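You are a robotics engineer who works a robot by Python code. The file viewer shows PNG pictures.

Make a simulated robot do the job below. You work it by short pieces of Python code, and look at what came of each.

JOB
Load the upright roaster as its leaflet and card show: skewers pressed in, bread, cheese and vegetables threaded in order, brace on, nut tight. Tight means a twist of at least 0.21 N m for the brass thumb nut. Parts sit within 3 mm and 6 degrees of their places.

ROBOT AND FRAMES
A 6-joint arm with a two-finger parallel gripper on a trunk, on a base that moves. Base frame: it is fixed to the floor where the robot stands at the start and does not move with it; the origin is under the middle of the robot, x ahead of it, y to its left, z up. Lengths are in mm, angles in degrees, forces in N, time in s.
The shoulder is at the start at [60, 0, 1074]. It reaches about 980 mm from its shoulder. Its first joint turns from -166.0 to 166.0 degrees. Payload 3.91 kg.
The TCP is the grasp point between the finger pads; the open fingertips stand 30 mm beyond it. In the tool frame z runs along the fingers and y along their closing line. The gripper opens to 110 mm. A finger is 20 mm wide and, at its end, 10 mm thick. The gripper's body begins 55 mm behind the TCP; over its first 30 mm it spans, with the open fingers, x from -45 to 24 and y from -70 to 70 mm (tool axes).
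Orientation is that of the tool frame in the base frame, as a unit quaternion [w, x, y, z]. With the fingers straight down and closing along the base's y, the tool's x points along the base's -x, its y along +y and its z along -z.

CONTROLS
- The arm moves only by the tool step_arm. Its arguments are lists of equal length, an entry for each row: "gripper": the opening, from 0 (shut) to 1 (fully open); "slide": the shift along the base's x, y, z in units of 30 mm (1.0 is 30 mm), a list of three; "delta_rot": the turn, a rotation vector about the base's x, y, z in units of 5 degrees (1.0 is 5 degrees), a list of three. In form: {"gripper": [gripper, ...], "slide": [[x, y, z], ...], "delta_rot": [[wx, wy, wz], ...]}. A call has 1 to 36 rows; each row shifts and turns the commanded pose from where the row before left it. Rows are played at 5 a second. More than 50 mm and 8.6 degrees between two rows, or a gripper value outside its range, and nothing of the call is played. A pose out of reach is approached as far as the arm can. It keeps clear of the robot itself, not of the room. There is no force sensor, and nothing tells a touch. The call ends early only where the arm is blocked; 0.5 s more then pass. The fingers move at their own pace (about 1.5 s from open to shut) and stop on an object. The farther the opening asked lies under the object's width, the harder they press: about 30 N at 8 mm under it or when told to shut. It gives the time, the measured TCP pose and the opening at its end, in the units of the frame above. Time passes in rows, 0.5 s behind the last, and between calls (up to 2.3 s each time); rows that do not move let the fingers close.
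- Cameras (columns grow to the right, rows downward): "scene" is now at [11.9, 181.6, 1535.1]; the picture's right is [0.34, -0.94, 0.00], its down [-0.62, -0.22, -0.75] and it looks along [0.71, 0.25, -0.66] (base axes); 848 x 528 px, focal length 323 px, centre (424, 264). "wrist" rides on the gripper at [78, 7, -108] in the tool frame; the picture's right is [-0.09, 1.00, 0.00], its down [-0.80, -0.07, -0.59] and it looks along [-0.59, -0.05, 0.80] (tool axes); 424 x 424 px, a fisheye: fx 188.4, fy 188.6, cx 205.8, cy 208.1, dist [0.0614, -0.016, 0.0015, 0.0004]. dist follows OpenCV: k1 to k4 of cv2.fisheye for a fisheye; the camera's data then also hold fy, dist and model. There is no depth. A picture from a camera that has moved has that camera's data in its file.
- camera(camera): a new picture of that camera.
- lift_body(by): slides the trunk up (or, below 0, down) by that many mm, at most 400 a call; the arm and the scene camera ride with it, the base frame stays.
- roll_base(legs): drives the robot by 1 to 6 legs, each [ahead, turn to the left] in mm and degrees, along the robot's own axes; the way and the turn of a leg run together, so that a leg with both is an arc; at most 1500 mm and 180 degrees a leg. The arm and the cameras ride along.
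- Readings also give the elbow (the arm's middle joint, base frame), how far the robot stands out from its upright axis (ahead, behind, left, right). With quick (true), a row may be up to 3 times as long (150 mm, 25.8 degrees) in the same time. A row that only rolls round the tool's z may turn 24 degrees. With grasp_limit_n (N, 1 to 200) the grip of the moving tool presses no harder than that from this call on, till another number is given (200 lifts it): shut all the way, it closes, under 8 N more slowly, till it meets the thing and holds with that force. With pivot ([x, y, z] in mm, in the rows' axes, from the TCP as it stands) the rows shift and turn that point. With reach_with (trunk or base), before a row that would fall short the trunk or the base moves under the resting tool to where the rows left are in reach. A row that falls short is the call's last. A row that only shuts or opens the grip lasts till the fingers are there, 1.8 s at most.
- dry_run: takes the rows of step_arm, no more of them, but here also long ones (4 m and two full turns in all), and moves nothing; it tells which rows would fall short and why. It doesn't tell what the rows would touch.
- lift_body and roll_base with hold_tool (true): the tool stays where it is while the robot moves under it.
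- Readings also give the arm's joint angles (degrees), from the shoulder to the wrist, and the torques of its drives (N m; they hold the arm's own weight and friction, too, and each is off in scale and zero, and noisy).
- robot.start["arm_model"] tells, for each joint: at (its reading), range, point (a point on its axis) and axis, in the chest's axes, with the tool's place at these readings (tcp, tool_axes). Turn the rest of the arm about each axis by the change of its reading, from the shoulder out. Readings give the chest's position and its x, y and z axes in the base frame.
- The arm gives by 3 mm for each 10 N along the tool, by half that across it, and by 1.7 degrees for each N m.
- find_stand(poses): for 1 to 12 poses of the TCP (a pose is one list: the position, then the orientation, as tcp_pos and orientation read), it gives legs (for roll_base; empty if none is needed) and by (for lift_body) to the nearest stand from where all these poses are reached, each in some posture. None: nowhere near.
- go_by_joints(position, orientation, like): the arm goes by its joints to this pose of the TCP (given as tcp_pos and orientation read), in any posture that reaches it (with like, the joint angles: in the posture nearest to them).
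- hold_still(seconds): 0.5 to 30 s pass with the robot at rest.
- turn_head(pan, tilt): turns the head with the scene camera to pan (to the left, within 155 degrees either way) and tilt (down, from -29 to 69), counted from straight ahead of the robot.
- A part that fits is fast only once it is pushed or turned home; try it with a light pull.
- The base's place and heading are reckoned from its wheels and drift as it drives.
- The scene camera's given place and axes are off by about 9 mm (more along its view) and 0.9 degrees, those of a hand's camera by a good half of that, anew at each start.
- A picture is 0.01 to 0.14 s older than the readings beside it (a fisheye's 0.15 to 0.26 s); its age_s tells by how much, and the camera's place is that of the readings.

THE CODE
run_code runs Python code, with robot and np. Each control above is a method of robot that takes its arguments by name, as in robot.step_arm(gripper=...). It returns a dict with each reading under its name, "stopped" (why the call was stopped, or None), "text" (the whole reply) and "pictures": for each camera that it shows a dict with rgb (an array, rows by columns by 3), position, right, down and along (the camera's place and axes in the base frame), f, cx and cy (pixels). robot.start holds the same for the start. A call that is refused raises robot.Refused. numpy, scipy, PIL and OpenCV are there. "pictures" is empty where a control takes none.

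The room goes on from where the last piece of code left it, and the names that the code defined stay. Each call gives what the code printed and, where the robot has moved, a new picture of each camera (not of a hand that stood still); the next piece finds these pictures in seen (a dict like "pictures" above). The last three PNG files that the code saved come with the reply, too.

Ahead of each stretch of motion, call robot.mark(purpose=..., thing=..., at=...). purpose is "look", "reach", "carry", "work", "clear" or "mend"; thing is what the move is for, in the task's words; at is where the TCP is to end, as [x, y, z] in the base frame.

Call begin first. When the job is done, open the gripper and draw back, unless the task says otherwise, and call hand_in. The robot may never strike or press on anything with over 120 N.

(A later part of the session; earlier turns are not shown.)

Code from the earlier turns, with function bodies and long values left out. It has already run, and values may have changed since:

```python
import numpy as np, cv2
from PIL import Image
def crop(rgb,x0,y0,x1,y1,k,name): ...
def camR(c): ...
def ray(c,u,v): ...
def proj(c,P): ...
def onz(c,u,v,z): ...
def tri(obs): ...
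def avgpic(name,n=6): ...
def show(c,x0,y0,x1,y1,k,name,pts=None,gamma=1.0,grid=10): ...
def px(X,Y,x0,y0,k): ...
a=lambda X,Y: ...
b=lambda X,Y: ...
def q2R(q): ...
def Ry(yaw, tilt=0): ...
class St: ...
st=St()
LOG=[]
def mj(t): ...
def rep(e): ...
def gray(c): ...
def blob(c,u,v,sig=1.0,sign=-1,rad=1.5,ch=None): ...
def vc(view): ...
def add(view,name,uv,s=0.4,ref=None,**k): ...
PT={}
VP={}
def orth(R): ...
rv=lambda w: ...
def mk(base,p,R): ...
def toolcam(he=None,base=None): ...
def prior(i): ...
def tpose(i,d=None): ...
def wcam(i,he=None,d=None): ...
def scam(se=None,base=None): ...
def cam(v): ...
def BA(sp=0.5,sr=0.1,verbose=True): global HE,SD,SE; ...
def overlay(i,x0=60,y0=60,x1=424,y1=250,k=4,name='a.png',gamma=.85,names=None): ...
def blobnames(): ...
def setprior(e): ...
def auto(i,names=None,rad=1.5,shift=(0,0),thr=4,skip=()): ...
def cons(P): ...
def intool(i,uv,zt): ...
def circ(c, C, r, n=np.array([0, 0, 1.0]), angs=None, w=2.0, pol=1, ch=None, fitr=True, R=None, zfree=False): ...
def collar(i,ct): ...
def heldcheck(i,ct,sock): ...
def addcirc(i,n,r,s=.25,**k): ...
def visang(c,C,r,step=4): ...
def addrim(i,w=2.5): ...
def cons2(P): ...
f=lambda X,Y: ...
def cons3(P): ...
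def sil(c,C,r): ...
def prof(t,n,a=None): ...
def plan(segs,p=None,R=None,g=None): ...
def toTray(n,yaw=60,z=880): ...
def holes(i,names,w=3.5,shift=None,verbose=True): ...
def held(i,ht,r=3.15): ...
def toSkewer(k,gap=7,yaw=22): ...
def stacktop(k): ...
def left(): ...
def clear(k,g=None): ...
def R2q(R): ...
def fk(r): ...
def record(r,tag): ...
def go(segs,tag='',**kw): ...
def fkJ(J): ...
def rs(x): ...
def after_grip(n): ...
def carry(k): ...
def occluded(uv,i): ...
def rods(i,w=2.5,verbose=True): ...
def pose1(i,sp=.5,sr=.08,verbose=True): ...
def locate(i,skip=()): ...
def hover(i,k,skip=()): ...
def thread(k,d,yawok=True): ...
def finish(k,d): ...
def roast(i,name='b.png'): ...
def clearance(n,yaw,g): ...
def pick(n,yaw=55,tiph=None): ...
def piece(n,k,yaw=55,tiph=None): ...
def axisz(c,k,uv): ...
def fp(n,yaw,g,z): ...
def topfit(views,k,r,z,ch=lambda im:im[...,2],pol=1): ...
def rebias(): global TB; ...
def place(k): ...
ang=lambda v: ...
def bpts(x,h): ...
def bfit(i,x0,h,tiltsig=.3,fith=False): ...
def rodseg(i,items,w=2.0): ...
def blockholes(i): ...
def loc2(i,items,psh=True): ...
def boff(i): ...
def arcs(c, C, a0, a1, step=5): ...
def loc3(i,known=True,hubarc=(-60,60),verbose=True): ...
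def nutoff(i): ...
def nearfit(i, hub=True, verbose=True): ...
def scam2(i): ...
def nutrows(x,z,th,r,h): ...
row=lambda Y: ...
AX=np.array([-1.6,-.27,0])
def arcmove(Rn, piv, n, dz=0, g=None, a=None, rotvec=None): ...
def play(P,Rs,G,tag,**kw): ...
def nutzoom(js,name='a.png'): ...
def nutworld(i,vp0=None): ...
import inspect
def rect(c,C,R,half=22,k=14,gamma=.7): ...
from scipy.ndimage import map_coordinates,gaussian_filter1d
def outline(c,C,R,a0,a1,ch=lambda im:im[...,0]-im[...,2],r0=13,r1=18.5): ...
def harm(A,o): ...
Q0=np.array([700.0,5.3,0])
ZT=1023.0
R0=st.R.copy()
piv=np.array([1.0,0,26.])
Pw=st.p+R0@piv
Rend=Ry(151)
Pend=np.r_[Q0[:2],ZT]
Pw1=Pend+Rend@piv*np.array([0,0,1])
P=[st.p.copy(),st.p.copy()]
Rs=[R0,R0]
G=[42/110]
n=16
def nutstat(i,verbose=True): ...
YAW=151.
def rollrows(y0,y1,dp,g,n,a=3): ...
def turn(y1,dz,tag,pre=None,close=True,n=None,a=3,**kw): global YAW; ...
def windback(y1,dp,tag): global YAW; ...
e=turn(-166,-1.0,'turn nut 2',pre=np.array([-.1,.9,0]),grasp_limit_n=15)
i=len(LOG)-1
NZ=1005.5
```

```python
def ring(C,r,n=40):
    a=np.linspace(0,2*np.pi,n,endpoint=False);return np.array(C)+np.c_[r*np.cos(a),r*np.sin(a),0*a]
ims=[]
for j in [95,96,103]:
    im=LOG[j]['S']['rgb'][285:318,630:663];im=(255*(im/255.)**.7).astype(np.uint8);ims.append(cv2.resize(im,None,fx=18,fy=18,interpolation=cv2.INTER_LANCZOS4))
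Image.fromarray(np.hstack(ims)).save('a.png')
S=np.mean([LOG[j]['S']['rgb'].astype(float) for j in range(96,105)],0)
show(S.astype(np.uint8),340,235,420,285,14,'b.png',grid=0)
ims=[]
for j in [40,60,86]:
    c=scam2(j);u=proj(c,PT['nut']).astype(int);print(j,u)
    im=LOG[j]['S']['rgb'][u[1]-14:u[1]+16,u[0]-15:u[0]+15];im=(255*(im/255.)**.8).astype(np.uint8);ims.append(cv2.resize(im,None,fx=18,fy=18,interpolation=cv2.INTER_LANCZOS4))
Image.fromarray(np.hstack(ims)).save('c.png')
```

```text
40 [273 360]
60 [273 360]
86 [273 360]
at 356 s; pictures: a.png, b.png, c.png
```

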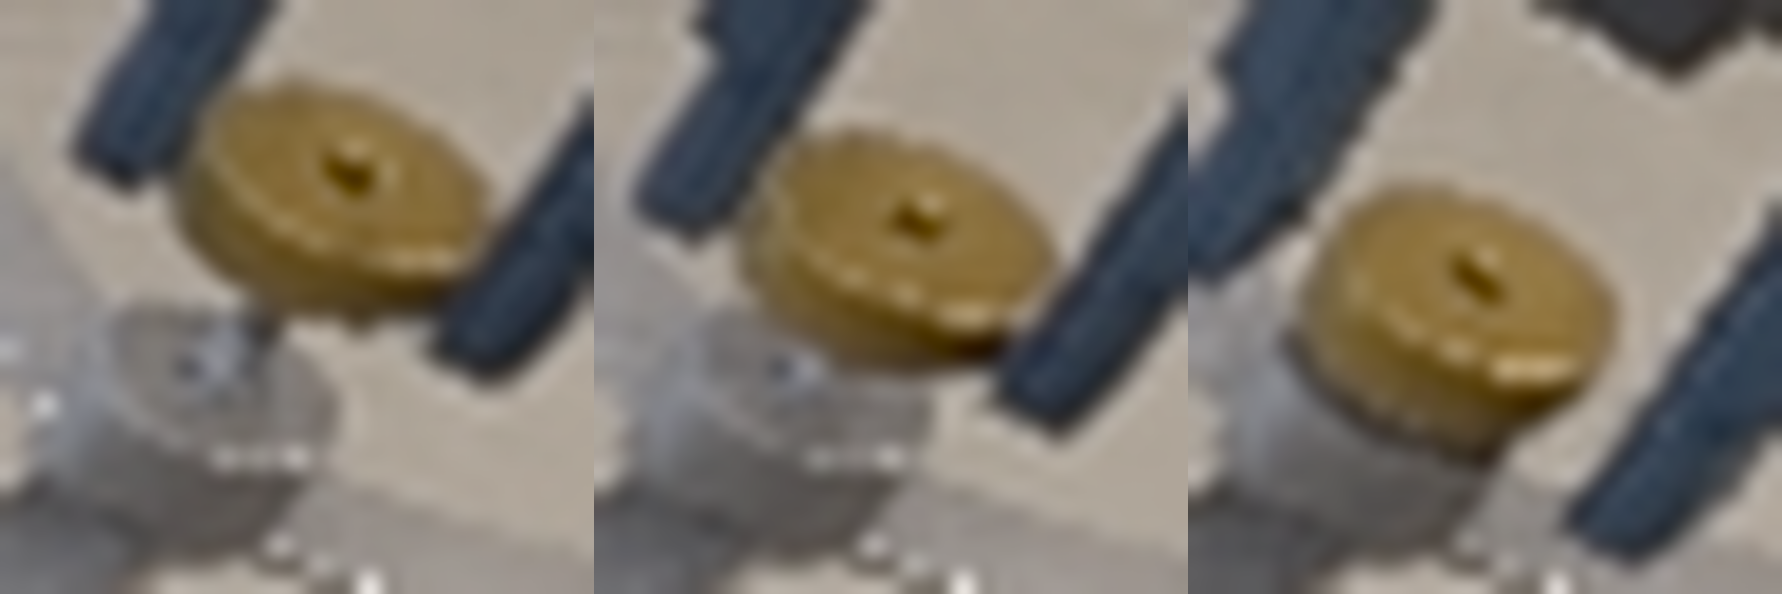

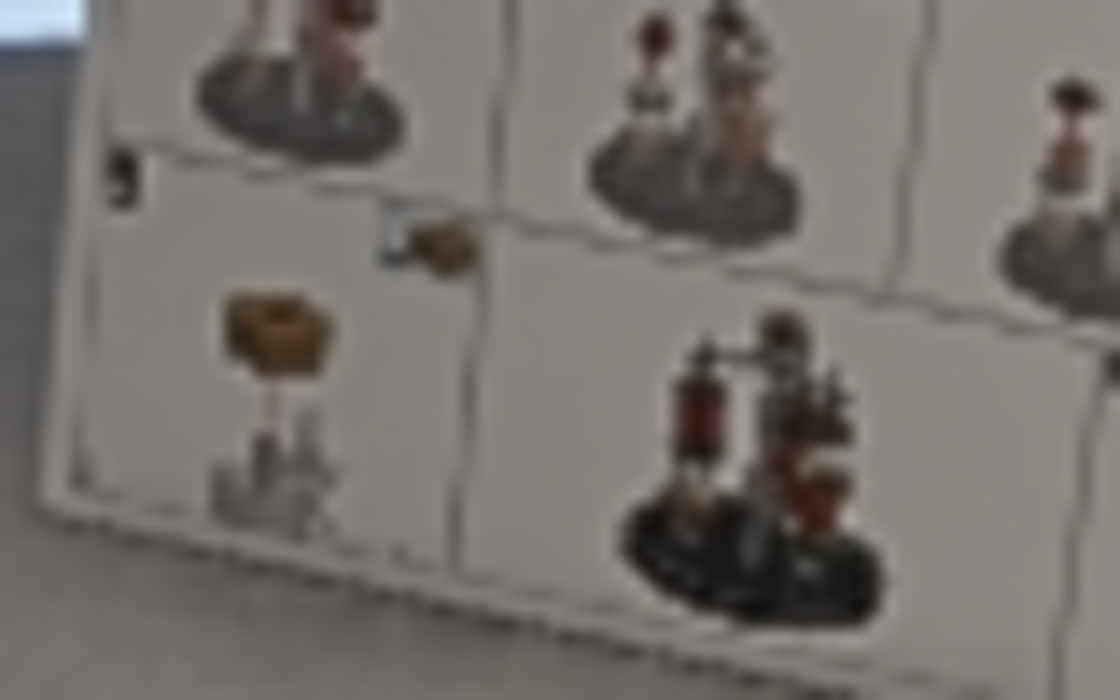

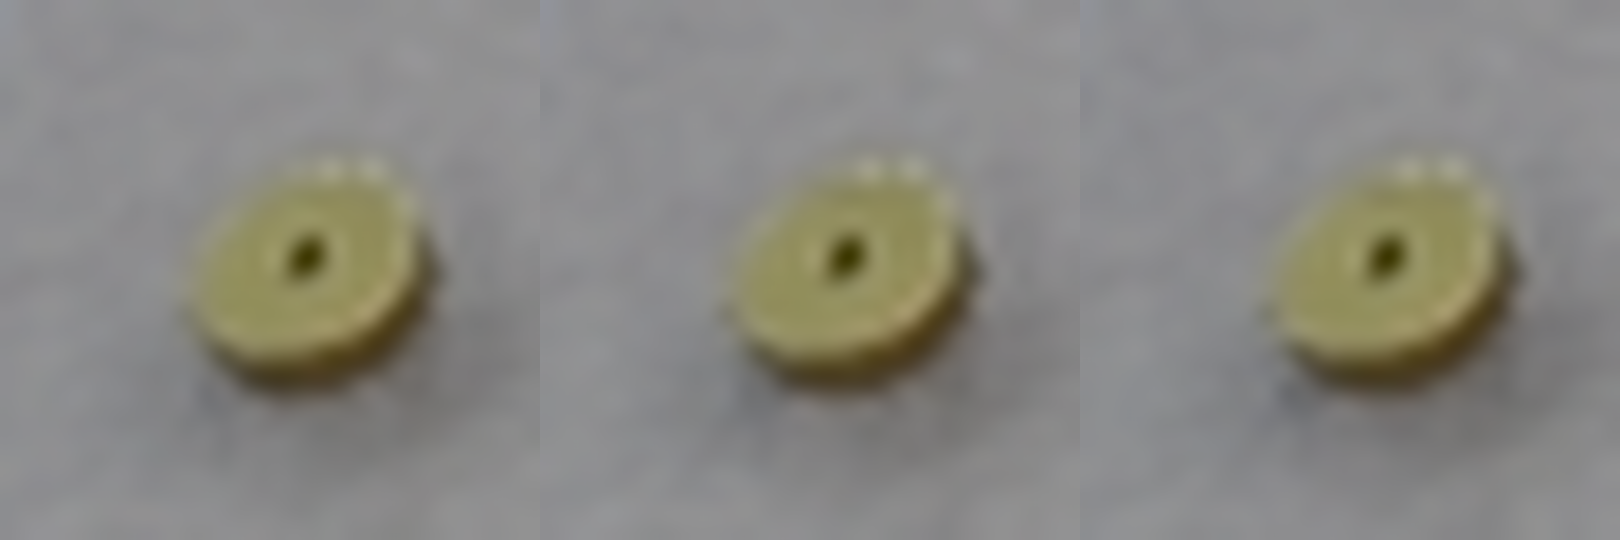

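```python
def edges(i):
    im=LOG[i]['W']['rgb'].astype(float)
    for r in range(155,214): print(r,im[r,205:209].mean(0).round(0),end=' | ')
    print()
edges(103)
tc_=toolcam(base=LOG[103]['W'])
for x0 in [-1.6-.3]:
  for r in [15,15.5]:
    print('r',r,'top near/hole/far',[ (z,proj(tc_,np.array([[x0+r,-.5,z],[x0,-.5,z],[x0-r,-.5,z]]))[:,1].round(1)) for z in [14,15,16,17]])
    print('bottom near',[(z,proj(tc_,np.array([x0+r,-.5,z]))[1].round(1)) for z in range(25,34)])
  print('hub top near',[(z,proj(tc_,np.array([x0+13.9,-.5,z]))[1].round(1)) for z in range(32,39)])
  print('hub foot near',[(z,proj(tc_,np.array([x0+13.9,-.5,z]))[1].round(1)) for z in range(50,58)])
```

```text
155 [43. 41. 40.] | 156 [44. 42. 40.] | 157 [51. 47. 45.] | 158 [64. 58. 55.] | 159 [71. 64. 60.] | 160 [72. 65. 60.] | 161 [76. 68. 63.] | 162 [78. 72. 65.] | 163 [82. 74. 68.] | 164 [80. 73. 67.] | 165 [76. 69. 63.] | 166 [121. 115. 109.] | 167 [202. 194. 188.] | 168 [212. 200. 186.] | 169 [89. 71. 46.] | 170 [90. 66. 32.] | 171 [98. 72. 34.] | 172 [101.  75.  36.] | 173 [100.  74.  34.] | 174 [100.  75.  34.] | 175 [101.  76.  33.] | 176 [103.  80.  36.] | 177 [86. 64. 22.] | 178 [83. 62. 20.] | 179 [94. 73. 31.] | 180 [88. 68. 26.] | 181 [91. 71. 28.] | 182 [94. 73. 29.] | 183 [98. 76. 31.] | 184 [100.  78.  32.] | 185 [103.  80.  33.] | 186 [108.  84.  36.] | 187 [111.  88.  39.] | 188 [109.  87.  43.] | 189 [80. 63. 29.] | 190 [43. 31.  9.] | 191 [23. 16.  2.] | 192 [29. 22.  8.] | 193 [29. 21.  6.] | 194 [28. 18.  2.] | 195 [31. 20.  0.] | 196 [52. 37.  7.] | 197 [108.  89.  49.] | 198 [95. 74. 30.] | 199 [91. 70. 26.] | 200 [96. 75. 30.] | 201 [105.  83.  36.] | 202 [111.  88.  38.] | 203 [112.  88.  37.] | 204 [116.  90.  38.] | 205 [119.  94.  40.] | 206 [122.  96.  41.] | 207 [123.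  97.  45.] | 208 [108.  88.  48.] | 209 [153. 141. 121.] | 210 [170. 165. 160.] | 211 [170. 167. 168.] | 212 [165. 164. 166.] | 213 [161. 160. 161.] | 
r 15 top near/hole/far [(14, array([176.8, 194.3, 209.9])), (15, array([176.2, 193.6, 209.2])), (16, array([175.6, 192.9, 208.4])), (17, array([175. , 192.2, 207.7]))]
bottom near [(25, np.float64(170.3)), (26, np.float64(169.8)), (27, np.float64(169.2)), (28, np.float64(168.7)), (29, np.float64(168.2)), (30, np.float64(167.7)), (31, np.float64(167.1)), (32, np.float64(166.6)), (33, np.float64(166.1))]
r 15.5 top near/hole/far [(14, array([176.2, 194.3, 210.4])), (15, array([175.6, 193.6, 209.6])), (16, array([175. , 192.9, 208.9])), (17, array([174.4, 192.2, 208.2]))]
bottom near [(25, np.float64(169.7)), (26, np.float64(169.2)), (27, np.float64(168.7)), (28, np.float64(168.1)), (29, np.float64(167.6)), (30, np.float64(167.1)), (31, np.float64(166.6)), (32, np.float64(166.1)), (33, np.float64(165.6))]
hub top near [(32, np.float64(167.9)), (33, np.float64(167.4)), (34, np.float64(166.9)), (35, np.float64(166.4)), (36, np.float64(165.9)), (37, np.float64(165.4)), (38, np.float64(164.9))]
hub foot near [(50, np.float64(159.5)), (51, np.float64(159.1)), (52, np.float64(158.7)), (53, np.float64(158.3)), (54, np.float64(157.9)), (55, np.float64(157.5)), (56, np.float64(157.1)), (57, np.float64(156.7))]
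at 356 s; pictures: none, as the robot has not moved
```

```python
robot.mark(purpose='work',thing='wind the hand back round the thumb nut for the next stroke',at=[700.0,-1.6,1022.3])
e=windback(164,[0,0,0.3],'wind back 2')
i=len(LOG)-1
def sub(v,r0,r1,sgn):
    d=sgn*np.diff(v[r0:r1+1]);k=int(np.argmax(d));lo=max(k-1,0);hi=min(k+2,len(d));w=np.clip(d[lo:hi],0,None)
    return r0+.5+(w@np.arange(lo,hi))/w.sum()
def gap(i):
    im=LOG[i]['W']['rgb'].astype(float)[:,204:210].mean(1);L=im.mean(1);Y=(im[:,0]-im[:,2])/(im[:,0]+10)
    nb=sub(Y,160,174,1);far=sub(Y,200,214,-1);ht=sub(L,161,int(round(nb)),1)
    print(i,'hub edge %.2f nut bottom %.2f far edge %.2f'%(ht,nb,far),L[160:174].round(0))
gap(103);gap(i)
nutzoom([103,i],'a.png')
show(e['S'],610,275,680,335,14,'b.png',gamma=.8)
NZ=1005.5
try: nutstat(i)
except Exception as ex: print('fit',ex)
```

```text
#105 wind back 2 t 360.5 cmd [ 699.9    6.2 1022.3] est-cmd [ 1.01 -7.16 -1.27] rot [-0.01  0.09  0.04] grip 42.3 tq [-0.14, -20.45, 0.04, -7.91, -0.14, 0.13, -0.1] J7 -165.1 chest [78.0, -0.3, 1075.0]
103 hub edge 166.26 nut bottom 168.70 far edge 208.63 [ 66.  69.  72.  75.  74.  70. 113. 191. 202.  70.  62.  68.  70.  70.]
105 hub edge 167.27 nut bottom 168.77 far edge 209.43 [ 69.  72.  74.  79.  79.  79.  79.  87. 114.  74.  67.  67.  69.  69.]
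near 105 [ 2.24  0.3   0.03 -0.1   0.02 -0.09  0.34  0.73 -0.12  0.93] [ 0.1 -0.3  0.8 -0.1  0.   0.7  1.2  0.7 -0.3] sd [0.26 0.28 0.71 0.75]
105 post axis in true tool [-0.21 -0.49 14.91] hole px [207.39 193.58] hole in true tool [-0.66  0.06 15.56] nut top [ 701.4    -0.01 1006.16] over plate 35.98130769518036 outline [14.67 -0.7  -0.02] vertex 11.047374406502668 0.22083951272077312 tcp [ 703.16   -0.66 1021.06] est [ 700.91   -0.96 1021.03]
at 360 s; pictures: scene, wrist, a.png, b.png
```

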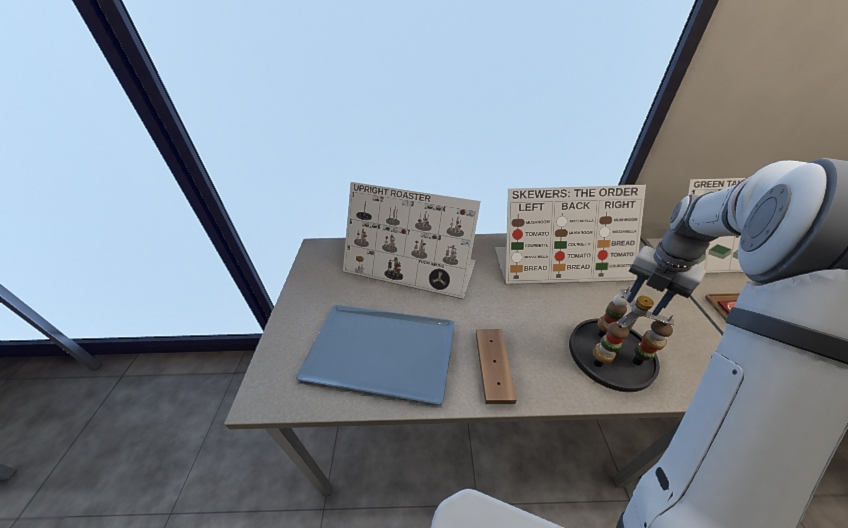

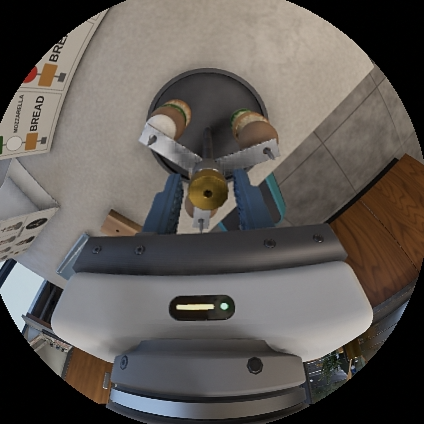

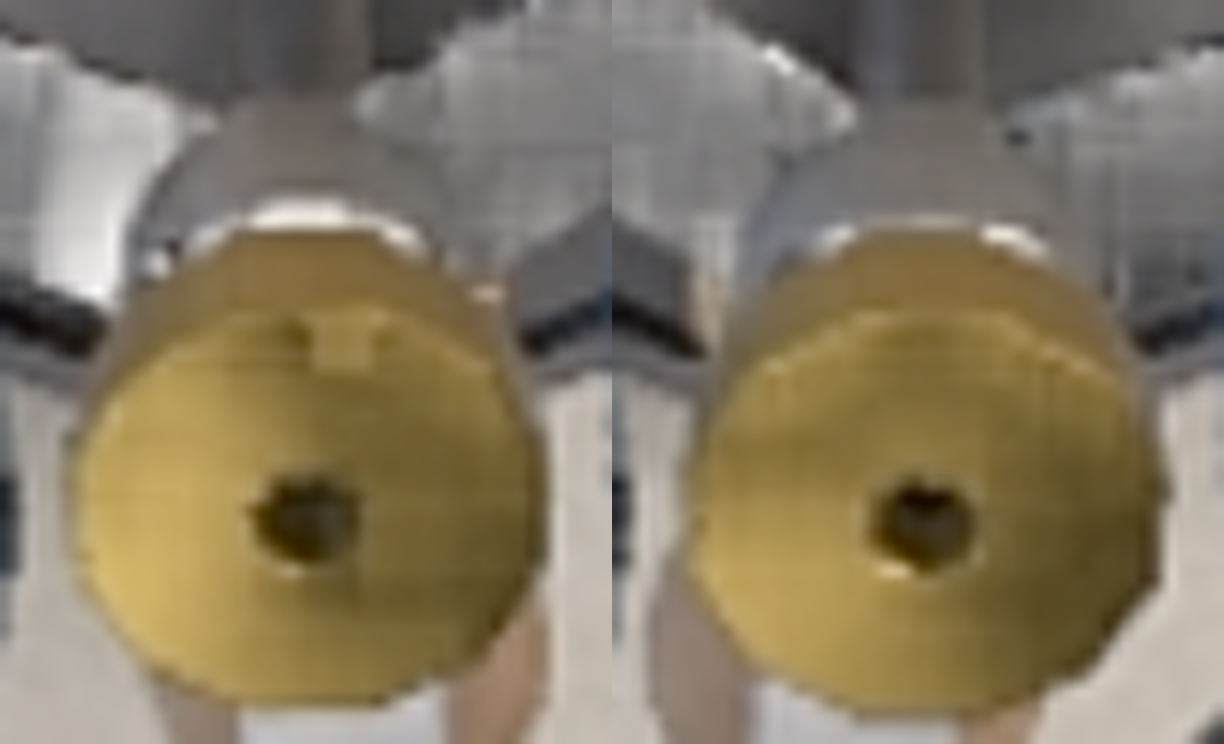

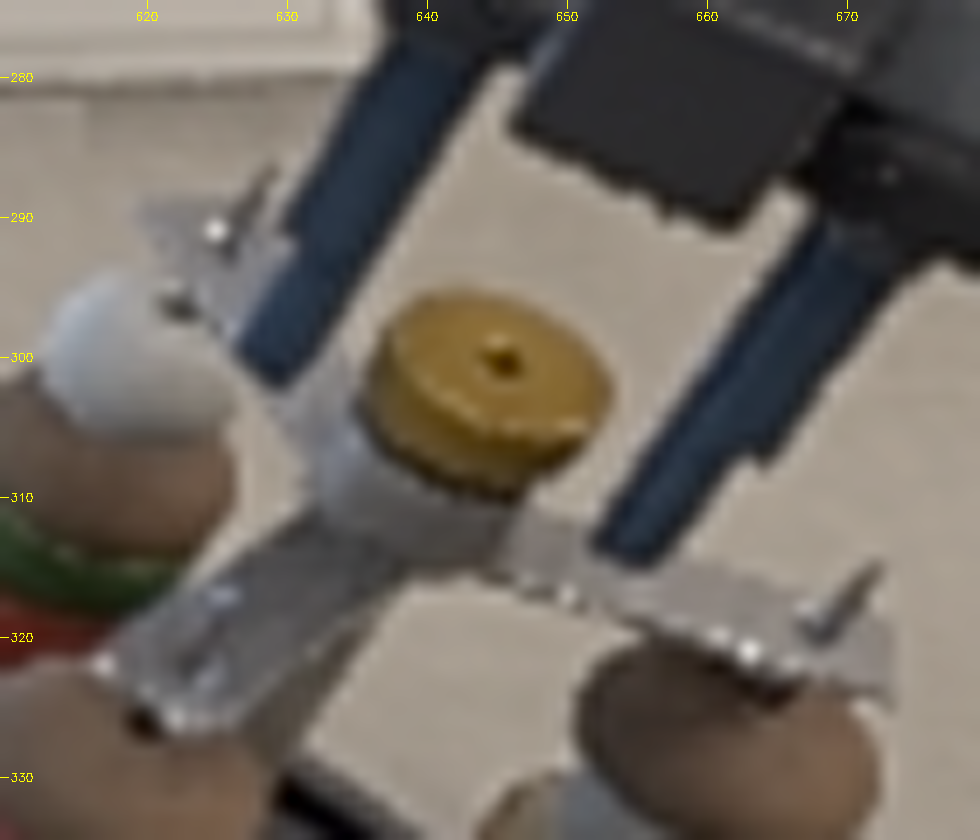

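```python
def stroke(tag,dpb=(0,0,0),dz=-0.9,y1=-166,y0=164,**kw):
    global YAW
    P=[st.p.copy(),st.p.copy()];Rs=[st.R,st.R];G=[42/110]
    n=int(np.ceil(abs(y0-YAW)/25.5))+3
    p,r,g=rollrows(YAW,y0,dpb,42,n,3);b=P[-1];P+=[b+q for q in p];Rs+=r;G+=g
    P.append(P[-1].copy());Rs.append(Rs[-1]);G.append(0.)
    n=int(np.ceil(abs(y1-y0)/24))+3
    p,r,g=rollrows(y0,y1,[0,0,dz],0,n,3);b=P[-1];P+=[b+q for q in p];Rs+=r;G+=g
    e=play(P,Rs,G,tag,quick=True,**kw);YAW=y1;return e
robot.mark(purpose='work',thing='screw the brass thumb nut down',at=[700.0,-1.5,1020.3])
e=turn(-166,-0.9,'turn nut 3',pre=np.array([-.4,0,0.2]),n=17)
gap(len(LOG)-1)
if abs(e['r']['joint torques'][6]+.09)<.12:
    e=stroke('turn nut 4',dpb=(0,0,.6))
    gap(len(LOG)-1)
i=len(LOG)-1
gap(104)
nutzoom([104,i],'a.png')
show(e['S'],610,275,680,335,14,'b.png',gamma=.8)
```

```text
#106 turn nut 3 t 365.4 cmd [ 699.5    6.2 1021.6] est-cmd [ 0.79 -7.85 -1.84] rot [ 0.12 -0.07 -0.1 ] grip 31.3 tq [1.14, -19.98, 0.05, -6.96, -0.25, 0.44, -0.08] J7 164.9 chest [78.2, -0.1, 1075.0]
106 hub edge 168.50 nut bottom 168.51 far edge 210.28 [64. 68. 74. 77. 79. 82. 83. 76. 60. 72. 67. 68. 70. 71.]
#107 turn nut 4 t 373.7 cmd [ 699.5    6.2 1021.3] est-cmd [ 0.07 -7.61 -1.93] rot [-0.21  0.13  0.15] grip 31.4 tq [0.27, -20.43, 0.06, -7.82, 0.02, -0.02, -0.07] J7 165.0 chest [78.0, -0.2, 1075.0]
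107 hub edge 166.12 nut bottom 168.56 far edge 209.36 [ 66.  71.  76.  78.  79.  77. 114. 174. 168.  67.  64.  67.  68.  68.]
104 hub edge 164.70 nut bottom 167.30 far edge 208.30 [ 74.  78.  80.  80.  81. 102. 108.  87.  66.  68.  70.  70.  68.  73.]
at 374 s; pictures: scene, wrist, a.png, b.png
```

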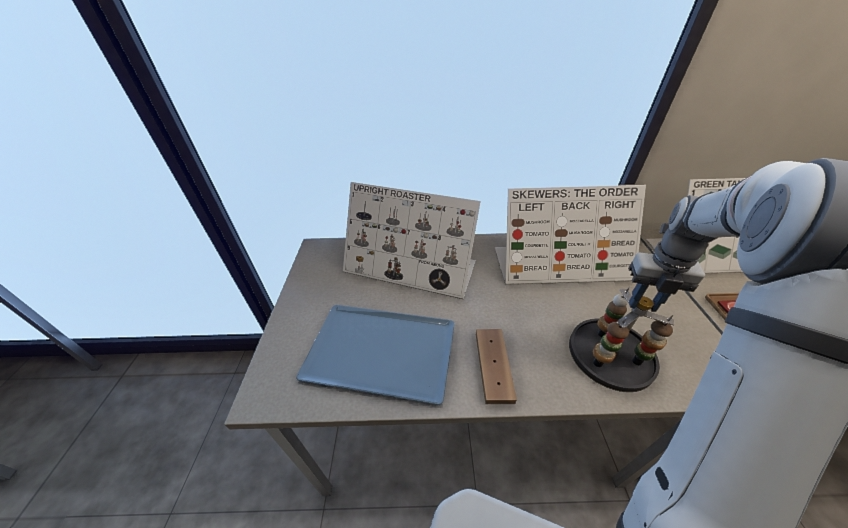

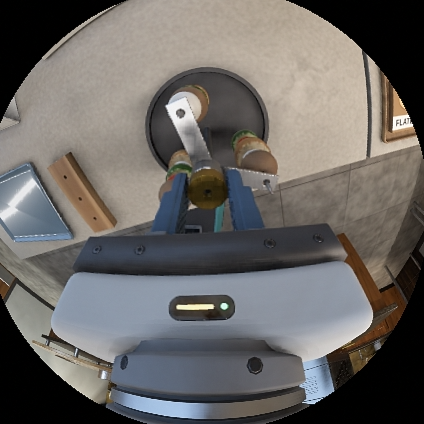

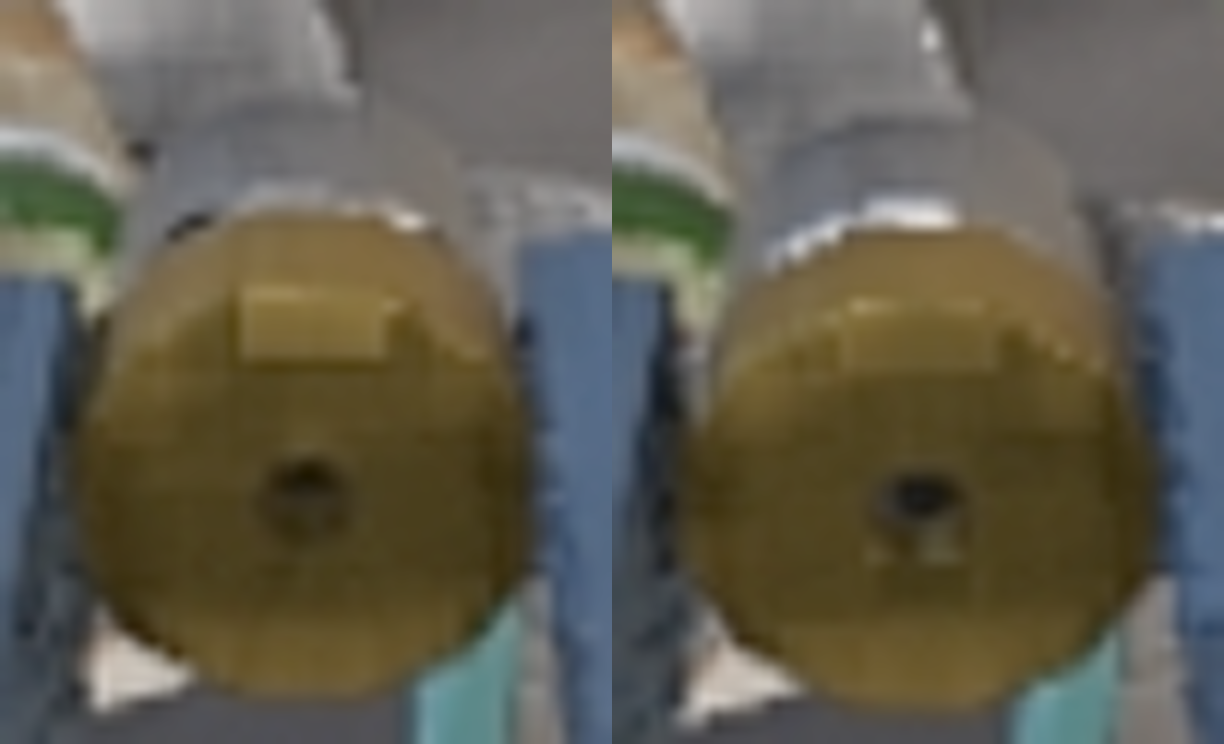

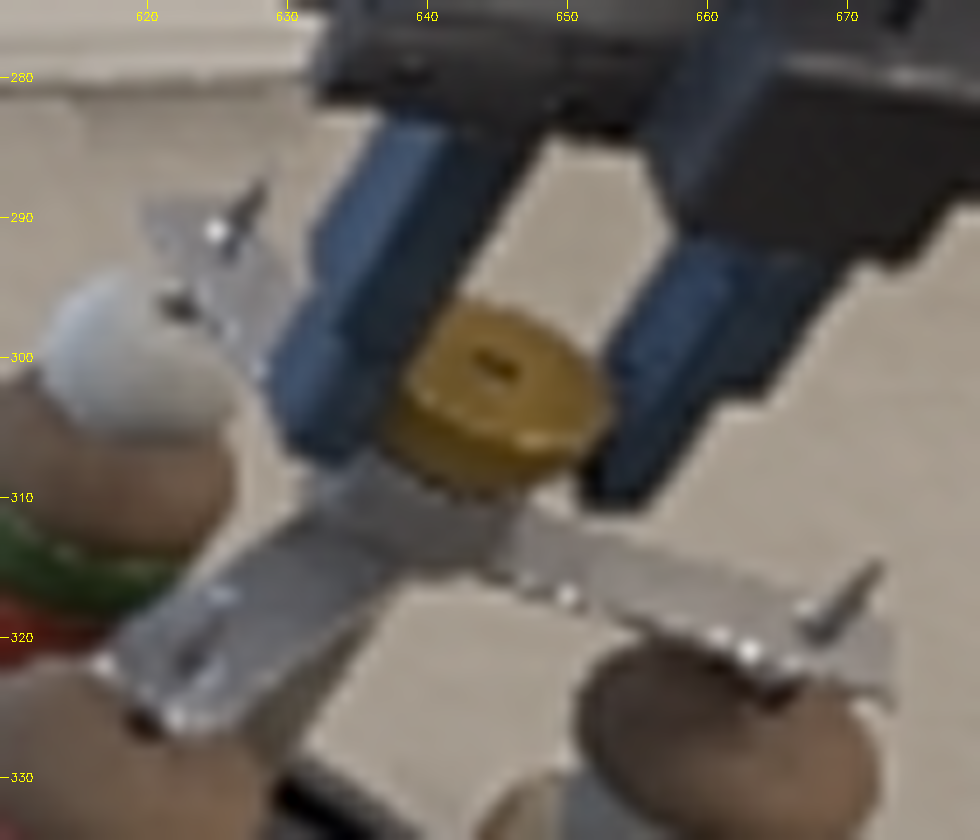

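```python
def sshift(j,ref=103):
    a=LOG[ref]['S']['rgb'].astype(np.float32).mean(2)[312:375,595:680];b=LOG[j]['S']['rgb'].astype(np.float32).mean(2)[312:375,595:680]
    w=np.eye(2,3,dtype=np.float32);cv2.findTransformECC(a,b,w,cv2.MOTION_TRANSLATION,(3,100,1e-6),None,1);return w[:,2]
cS=scam2(103);AXW=np.r_[701.3,0.,0]
u0=proj(cS,AXW+[0,0,1006.6]);uz=proj(cS,AXW+[0,0,1007.6])-u0;print(u0,uz)
vd=AXW[:2]-cS['position'][:2];azv=np.degrees(np.arctan2(vd[1],vd[0]))
def nutz(j,off):
    im=LOG[j]['S']['rgb'].astype(float);sh=sshift(j)+off;ch=im[...,2]
    out=[]
    for angs,dz,sg in [(np.arange(-35,5,4.),0,1),(np.arange(165,215,4.),-12,1)]:
        zs=np.arange(990,1020,.1);acc=np.zeros(len(zs))
        ch=im[...,2] if dz==0 else (im[...,0]-im[...,2])
        for a in angs:
            q=AXW+15.6*np.array([np.cos(np.radians(azv+a)),np.sin(np.radians(azv+a)),0]);uv=proj(cS,q+np.outer(zs+dz,[0,0,1]))+sh
            acc+=map_coordinates(ch,[uv[:,1],uv[:,0]],order=3)
        d=np.gradient(gaussian_filter1d(acc,15));m=(zs>996)&(zs<1014);out.append(round(zs[m][np.argmax(d[m])],1))
    return out,sshift(j).round(2)
hole103=blob(LOG[103]['S'],645.3,300,sig=1.0,rad=2,ch=0)[0];print(hole103);off=np.array(hole103)-u0
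for j in range(99,len(LOG)):
    h=np.array(blob(LOG[j]['S'],645.3,300.2,sig=1.0,rad=2,ch=0)[0])-sshift(j)-hole103
    print(j,LOG[j]['tag'],nutz(j,off),'hole z',round(1006.6+h@uz/(uz@uz),1),'tcp',LOG[j]['pp'][2].round(1))
ims=[]
for j in [102,104,106,107]:
    im=LOG[j]['S']['rgb'][290:318,630:658];im=(255*(im/255.)**.7).astype(np.uint8);ims.append(cv2.resize(im,None,fx=16,fy=16,interpolation=cv2.INTER_LANCZOS4))
Image.fromarray(np.hstack(ims)).save('a.png')
```

```text
[644.6  300.08] [ 0.2  -0.31]
(np.float64(645.4), np.float64(300.1))
99 push nut ([np.float64(1008.1), np.float64(1010.6)], array([0.01, 0.01], dtype=float32)) hole z 1008.8 tcp 1029.7
100 nut to thread ([np.float64(1007.7), np.float64(1010.0)], array([-0.03, -0.  ], dtype=float32)) hole z 1009.1 tcp 1028.9
101 turn nut 1a ([np.float64(1007.2), np.float64(1007.9)], array([ 0.01, -0.02], dtype=float32)) hole z 1007.8 tcp 1027.7
102 turn nut 1b ([np.float64(1006.3), np.float64(1007.3)], array([ 0.05, -0.03], dtype=float32)) hole z 1006.7 tcp 1027.3
103 wind back 1 ([np.float64(1006.6), np.float64(1007.4)], array([-0.,  0.], dtype=float32)) hole z 1006.6 tcp 1022.7
104 turn nut 2 ([np.float64(1005.9), np.float64(1006.0)], array([-0.  , -0.02], dtype=float32)) hole z 1005.9 tcp 1022.0
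105 wind back 2 ([np.float64(1005.8), np.float64(1005.9)], array([ 0.03, -0.  ], dtype=float32)) hole z 1005.9 tcp 1021.0
106 turn nut 3 ([np.float64(1005.0), np.float64(1005.5)], array([0.11, 0.1 ], dtype=float32)) hole z 1005.7 tcp 1019.8
107 turn nut 4 ([np.float64(1004.1), np.float64(1004.5)], array([0.01, 0.02], dtype=float32)) hole z 1004.7 tcp 1019.4
at 374 s; pictures: a.png
```

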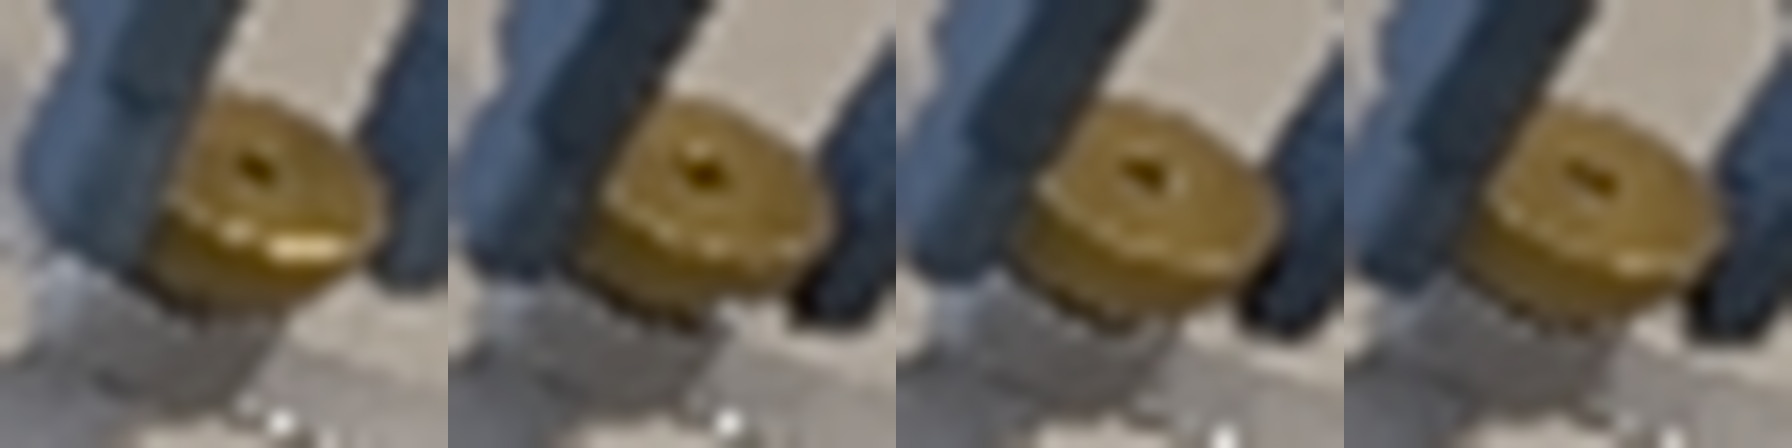

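```python
robot.mark(purpose='work',thing='screw the brass thumb nut down',at=[699.8,-1.5,1019.4])
for k in (5,6):
    ez=LOG[-1]['pp'][2]
    e=stroke('turn nut %d'%k,dpb=(0,0,float(np.clip(1020.4-ez,.4,1.4))))
    i=len(LOG)-1;gap(i);print(nutz(i,off))
    if abs(e['r']['joint torques'][6]+.08)>.1: break
nutzoom([107,i],'a.png')
show(e['S'],610,275,680,335,14,'b.png',gamma=.8)
```

```text
#108 turn nut 5 t 381.9 cmd [ 699.5     6.2  1021.43] est-cmd [ 0.56 -7.47 -2.62] rot [-0.02  0.08  0.16] grip 29.4 tq [0.14, -20.15, -0.05, -7.68, -0.01, 0.09, 0.05] J7 164.8 chest [77.9, -0.3, 1075.0]
108 hub edge 161.86 nut bottom 168.50 far edge 209.39 [69. 65. 71. 74. 76. 79. 80. 83. 88. 64. 63. 64. 64. 65.]
([np.float64(1003.3), np.float64(1004.3)], array([0.04, 0.05], dtype=float32))
at 382 s; pictures: scene, wrist, a.png, b.png
```

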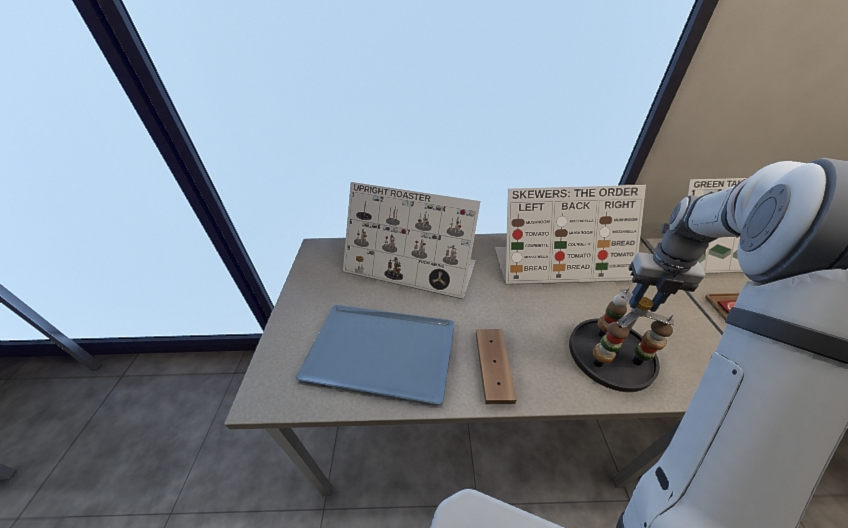

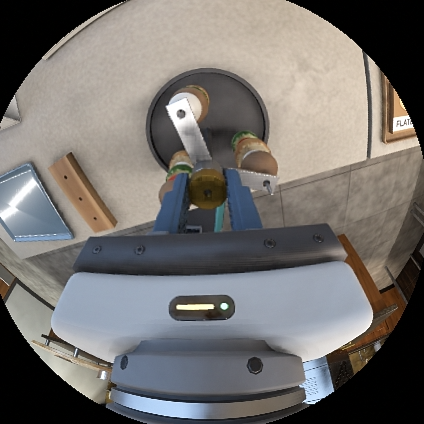

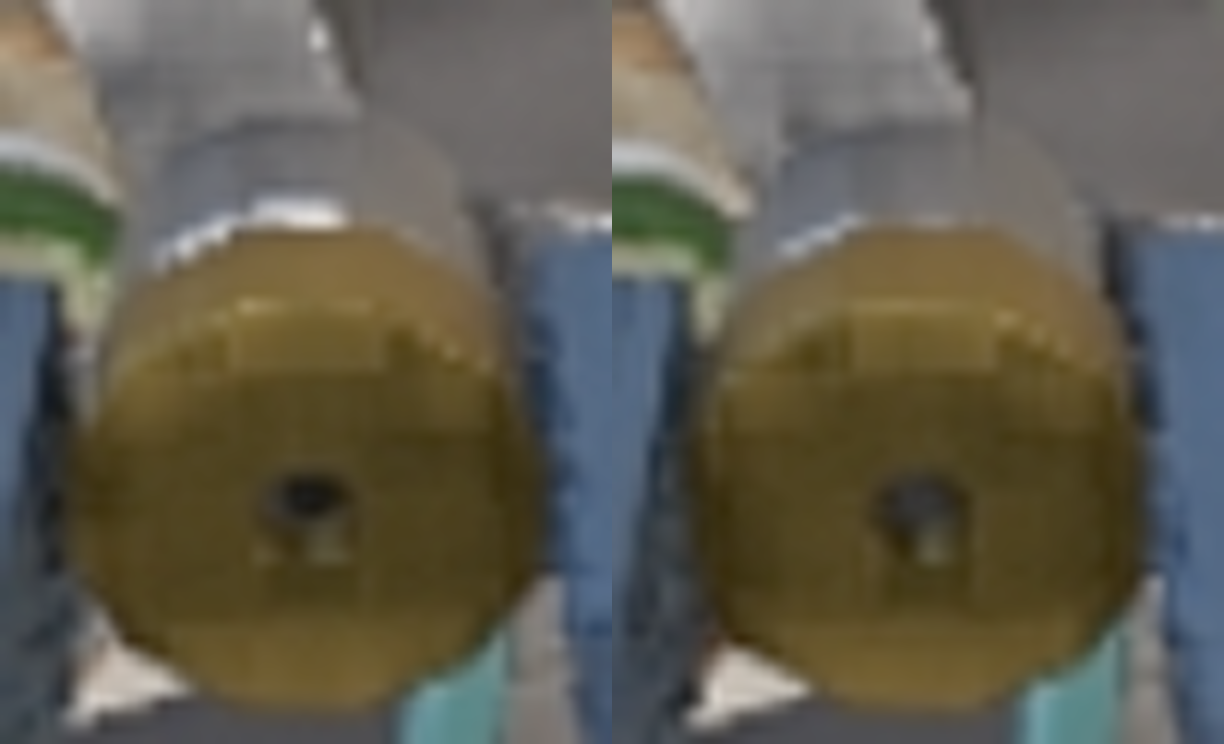

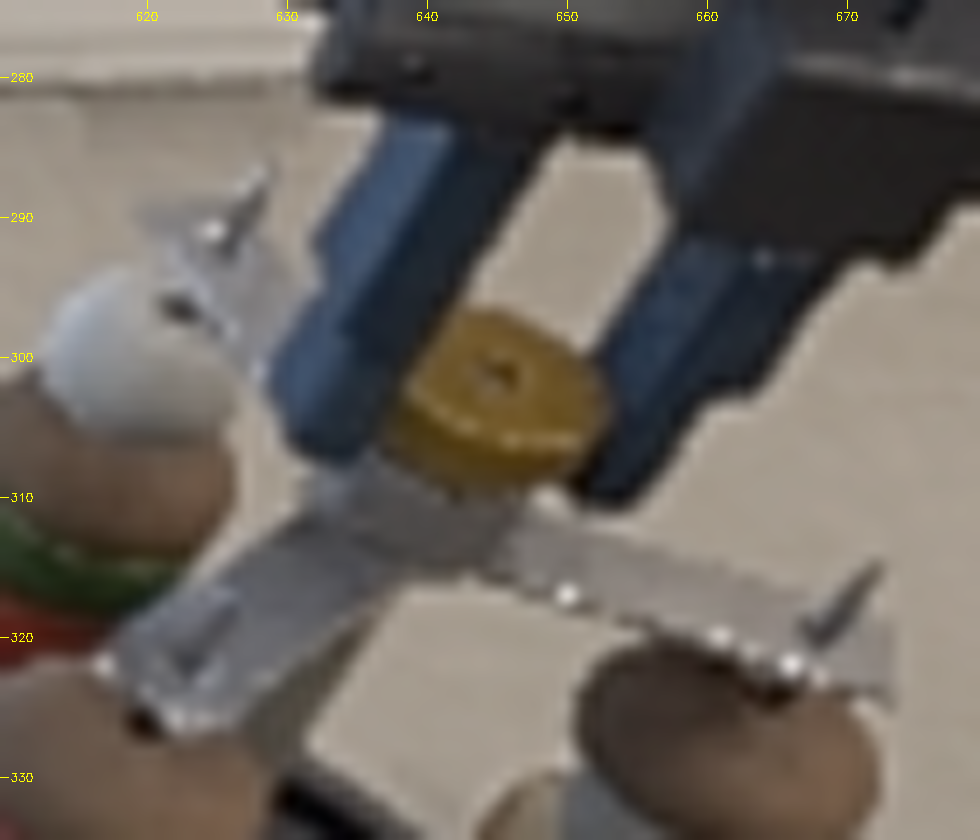

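```python
t7=np.array([e_['r']['joint torques'][6] for e_ in LOG if 'joint torques' in e_['r']]);print(t7.mean(),t7.std(),np.sort(t7)[[0,1,2,-4,-3,-2,-1]])
for _ in range(3):
    r=robot.hold_still(seconds=.5);print(r['time_s'],r['joint torques'],r['joint angles'][6],r['grip_width'],r['tcp_pos'])
ims=[]
for j in [104,106,107,108]:
    tc_=toolcam(base=LOG[j]['W']);ims.append(rect(tc_,np.array([-1.6,-.3,15.6]),np.c_[[0,1,0],[-1,0,0]],half=20,k=11,gamma=.55))
Image.fromarray(np.hstack(ims)).save('a.png')
```

```text
-0.09697247706422019 0.03398608963031149 [-0.15 -0.15 -0.14 -0.05 -0.05  0.04  0.05]
382.4 [0.21, -20.24, -0.02, -7.69, -0.06, -0.09, 0.05] 164.9 29.4 [700.8, -1.9, 1019.5]
382.9 [0.12, -20.28, -0.08, -7.71, 0.01, -0.05, -0.03] 164.9 29.4 [700.8, -1.9, 1019.5]
383.4 [0.09, -20.45, -0.01, -7.59, -0.08, -0.14, 0.02] 164.9 29.4 [700.8, -1.9, 1019.5]
at 383 s; pictures: scene, wrist, a.png
```

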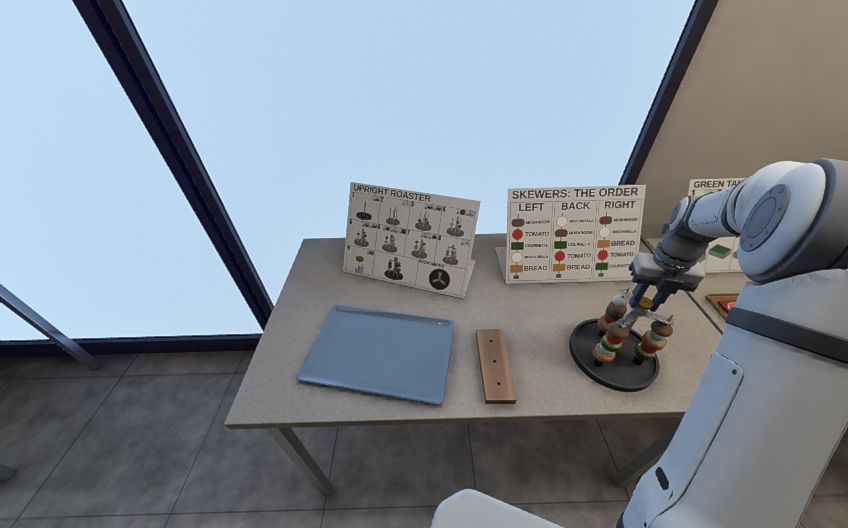

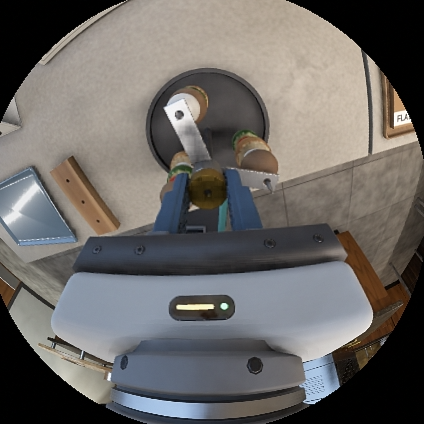

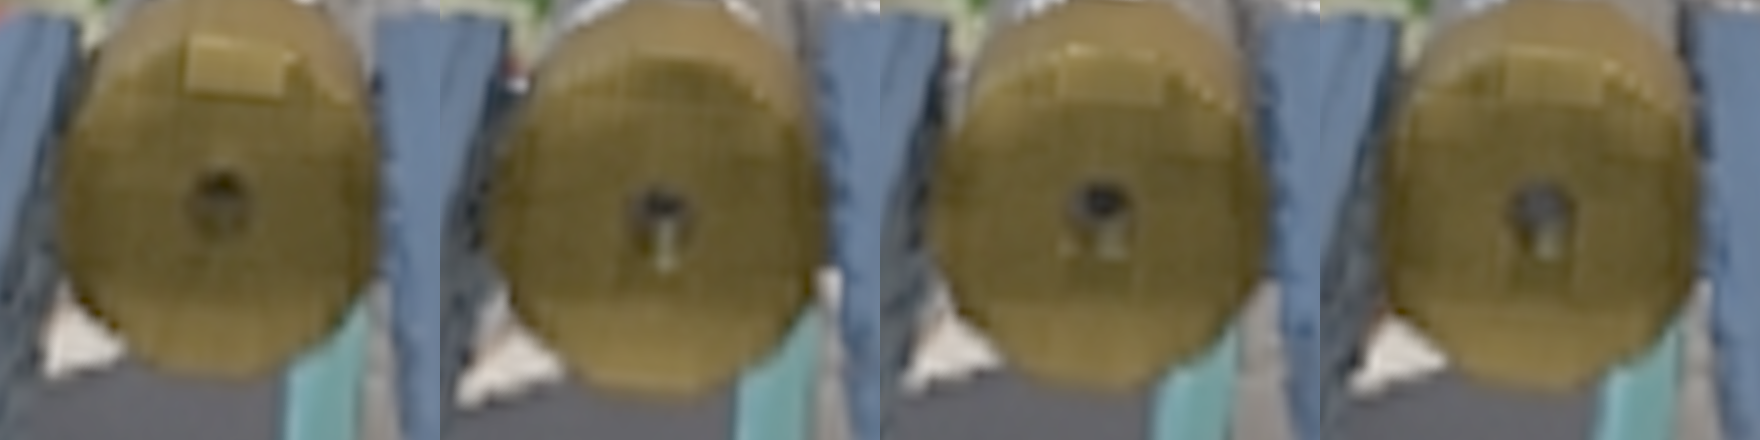

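```python
robot.mark(purpose='work',thing='tighten the brass thumb nut',at=[699.9,-1.5,1020.5])
P=[st.p.copy(),st.p.copy()];Rs=[st.R,st.R];G=[42/110]
p,r,g=rollrows(YAW,14,[0,0,1.3],42,11,3);b=P[-1];P+=[b+q for q in p];Rs+=r;G+=g
for _ in range(2): P.append(P[-1].copy());Rs.append(Rs[-1]);G.append(0.)
p,r,g=rollrows(14,-1,[0,0,0],0,4,2);b=P[-1];P+=[b+q for q in p];Rs+=r;G+=g
e=play(P,Rs,G,'tighten 1',quick=True,grasp_limit_n=30);YAW=-1
def tq(n=2):
    v=[LOG[-1]['r']['joint torques'][6]]+[robot.hold_still(seconds=.5)['joint torques'][6] for _ in range(n)]
    print('twist',np.round(np.array(v)+.097,2),'mean %.3f'%(np.mean(v)+.097));return np.mean(v)+.097
tq(1)
i=len(LOG)-1;print(nutz(i,off))
show(e['W'],150,130,265,245,8,'a.png',gamma=.7)
show(e['S'],610,275,680,335,14,'b.png',gamma=.8)
c=LOG[60]['S'];show(c,230,300,400,420,6,'c.png')
```

```text
#109 tighten 1 t 387.9 cmd [ 699.5     6.2  1022.73] est-cmd [ 1.66 -7.43 -3.14] rot [0.09 0.11 0.7 ] grip 29.2 tq [0.33, -22.21, 0.06, -8.52, 0.15, -0.36, 0.09] J7 -0.8 chest [78.1, -0.3, 1075.0]
twist [0.19 0.26] mean 0.222
([np.float64(1003.0), np.float64(1003.9)], array([ 0.03, -0.01], dtype=float32))
at 388 s; pictures: scene, wrist, a.png, b.png, c.png
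```

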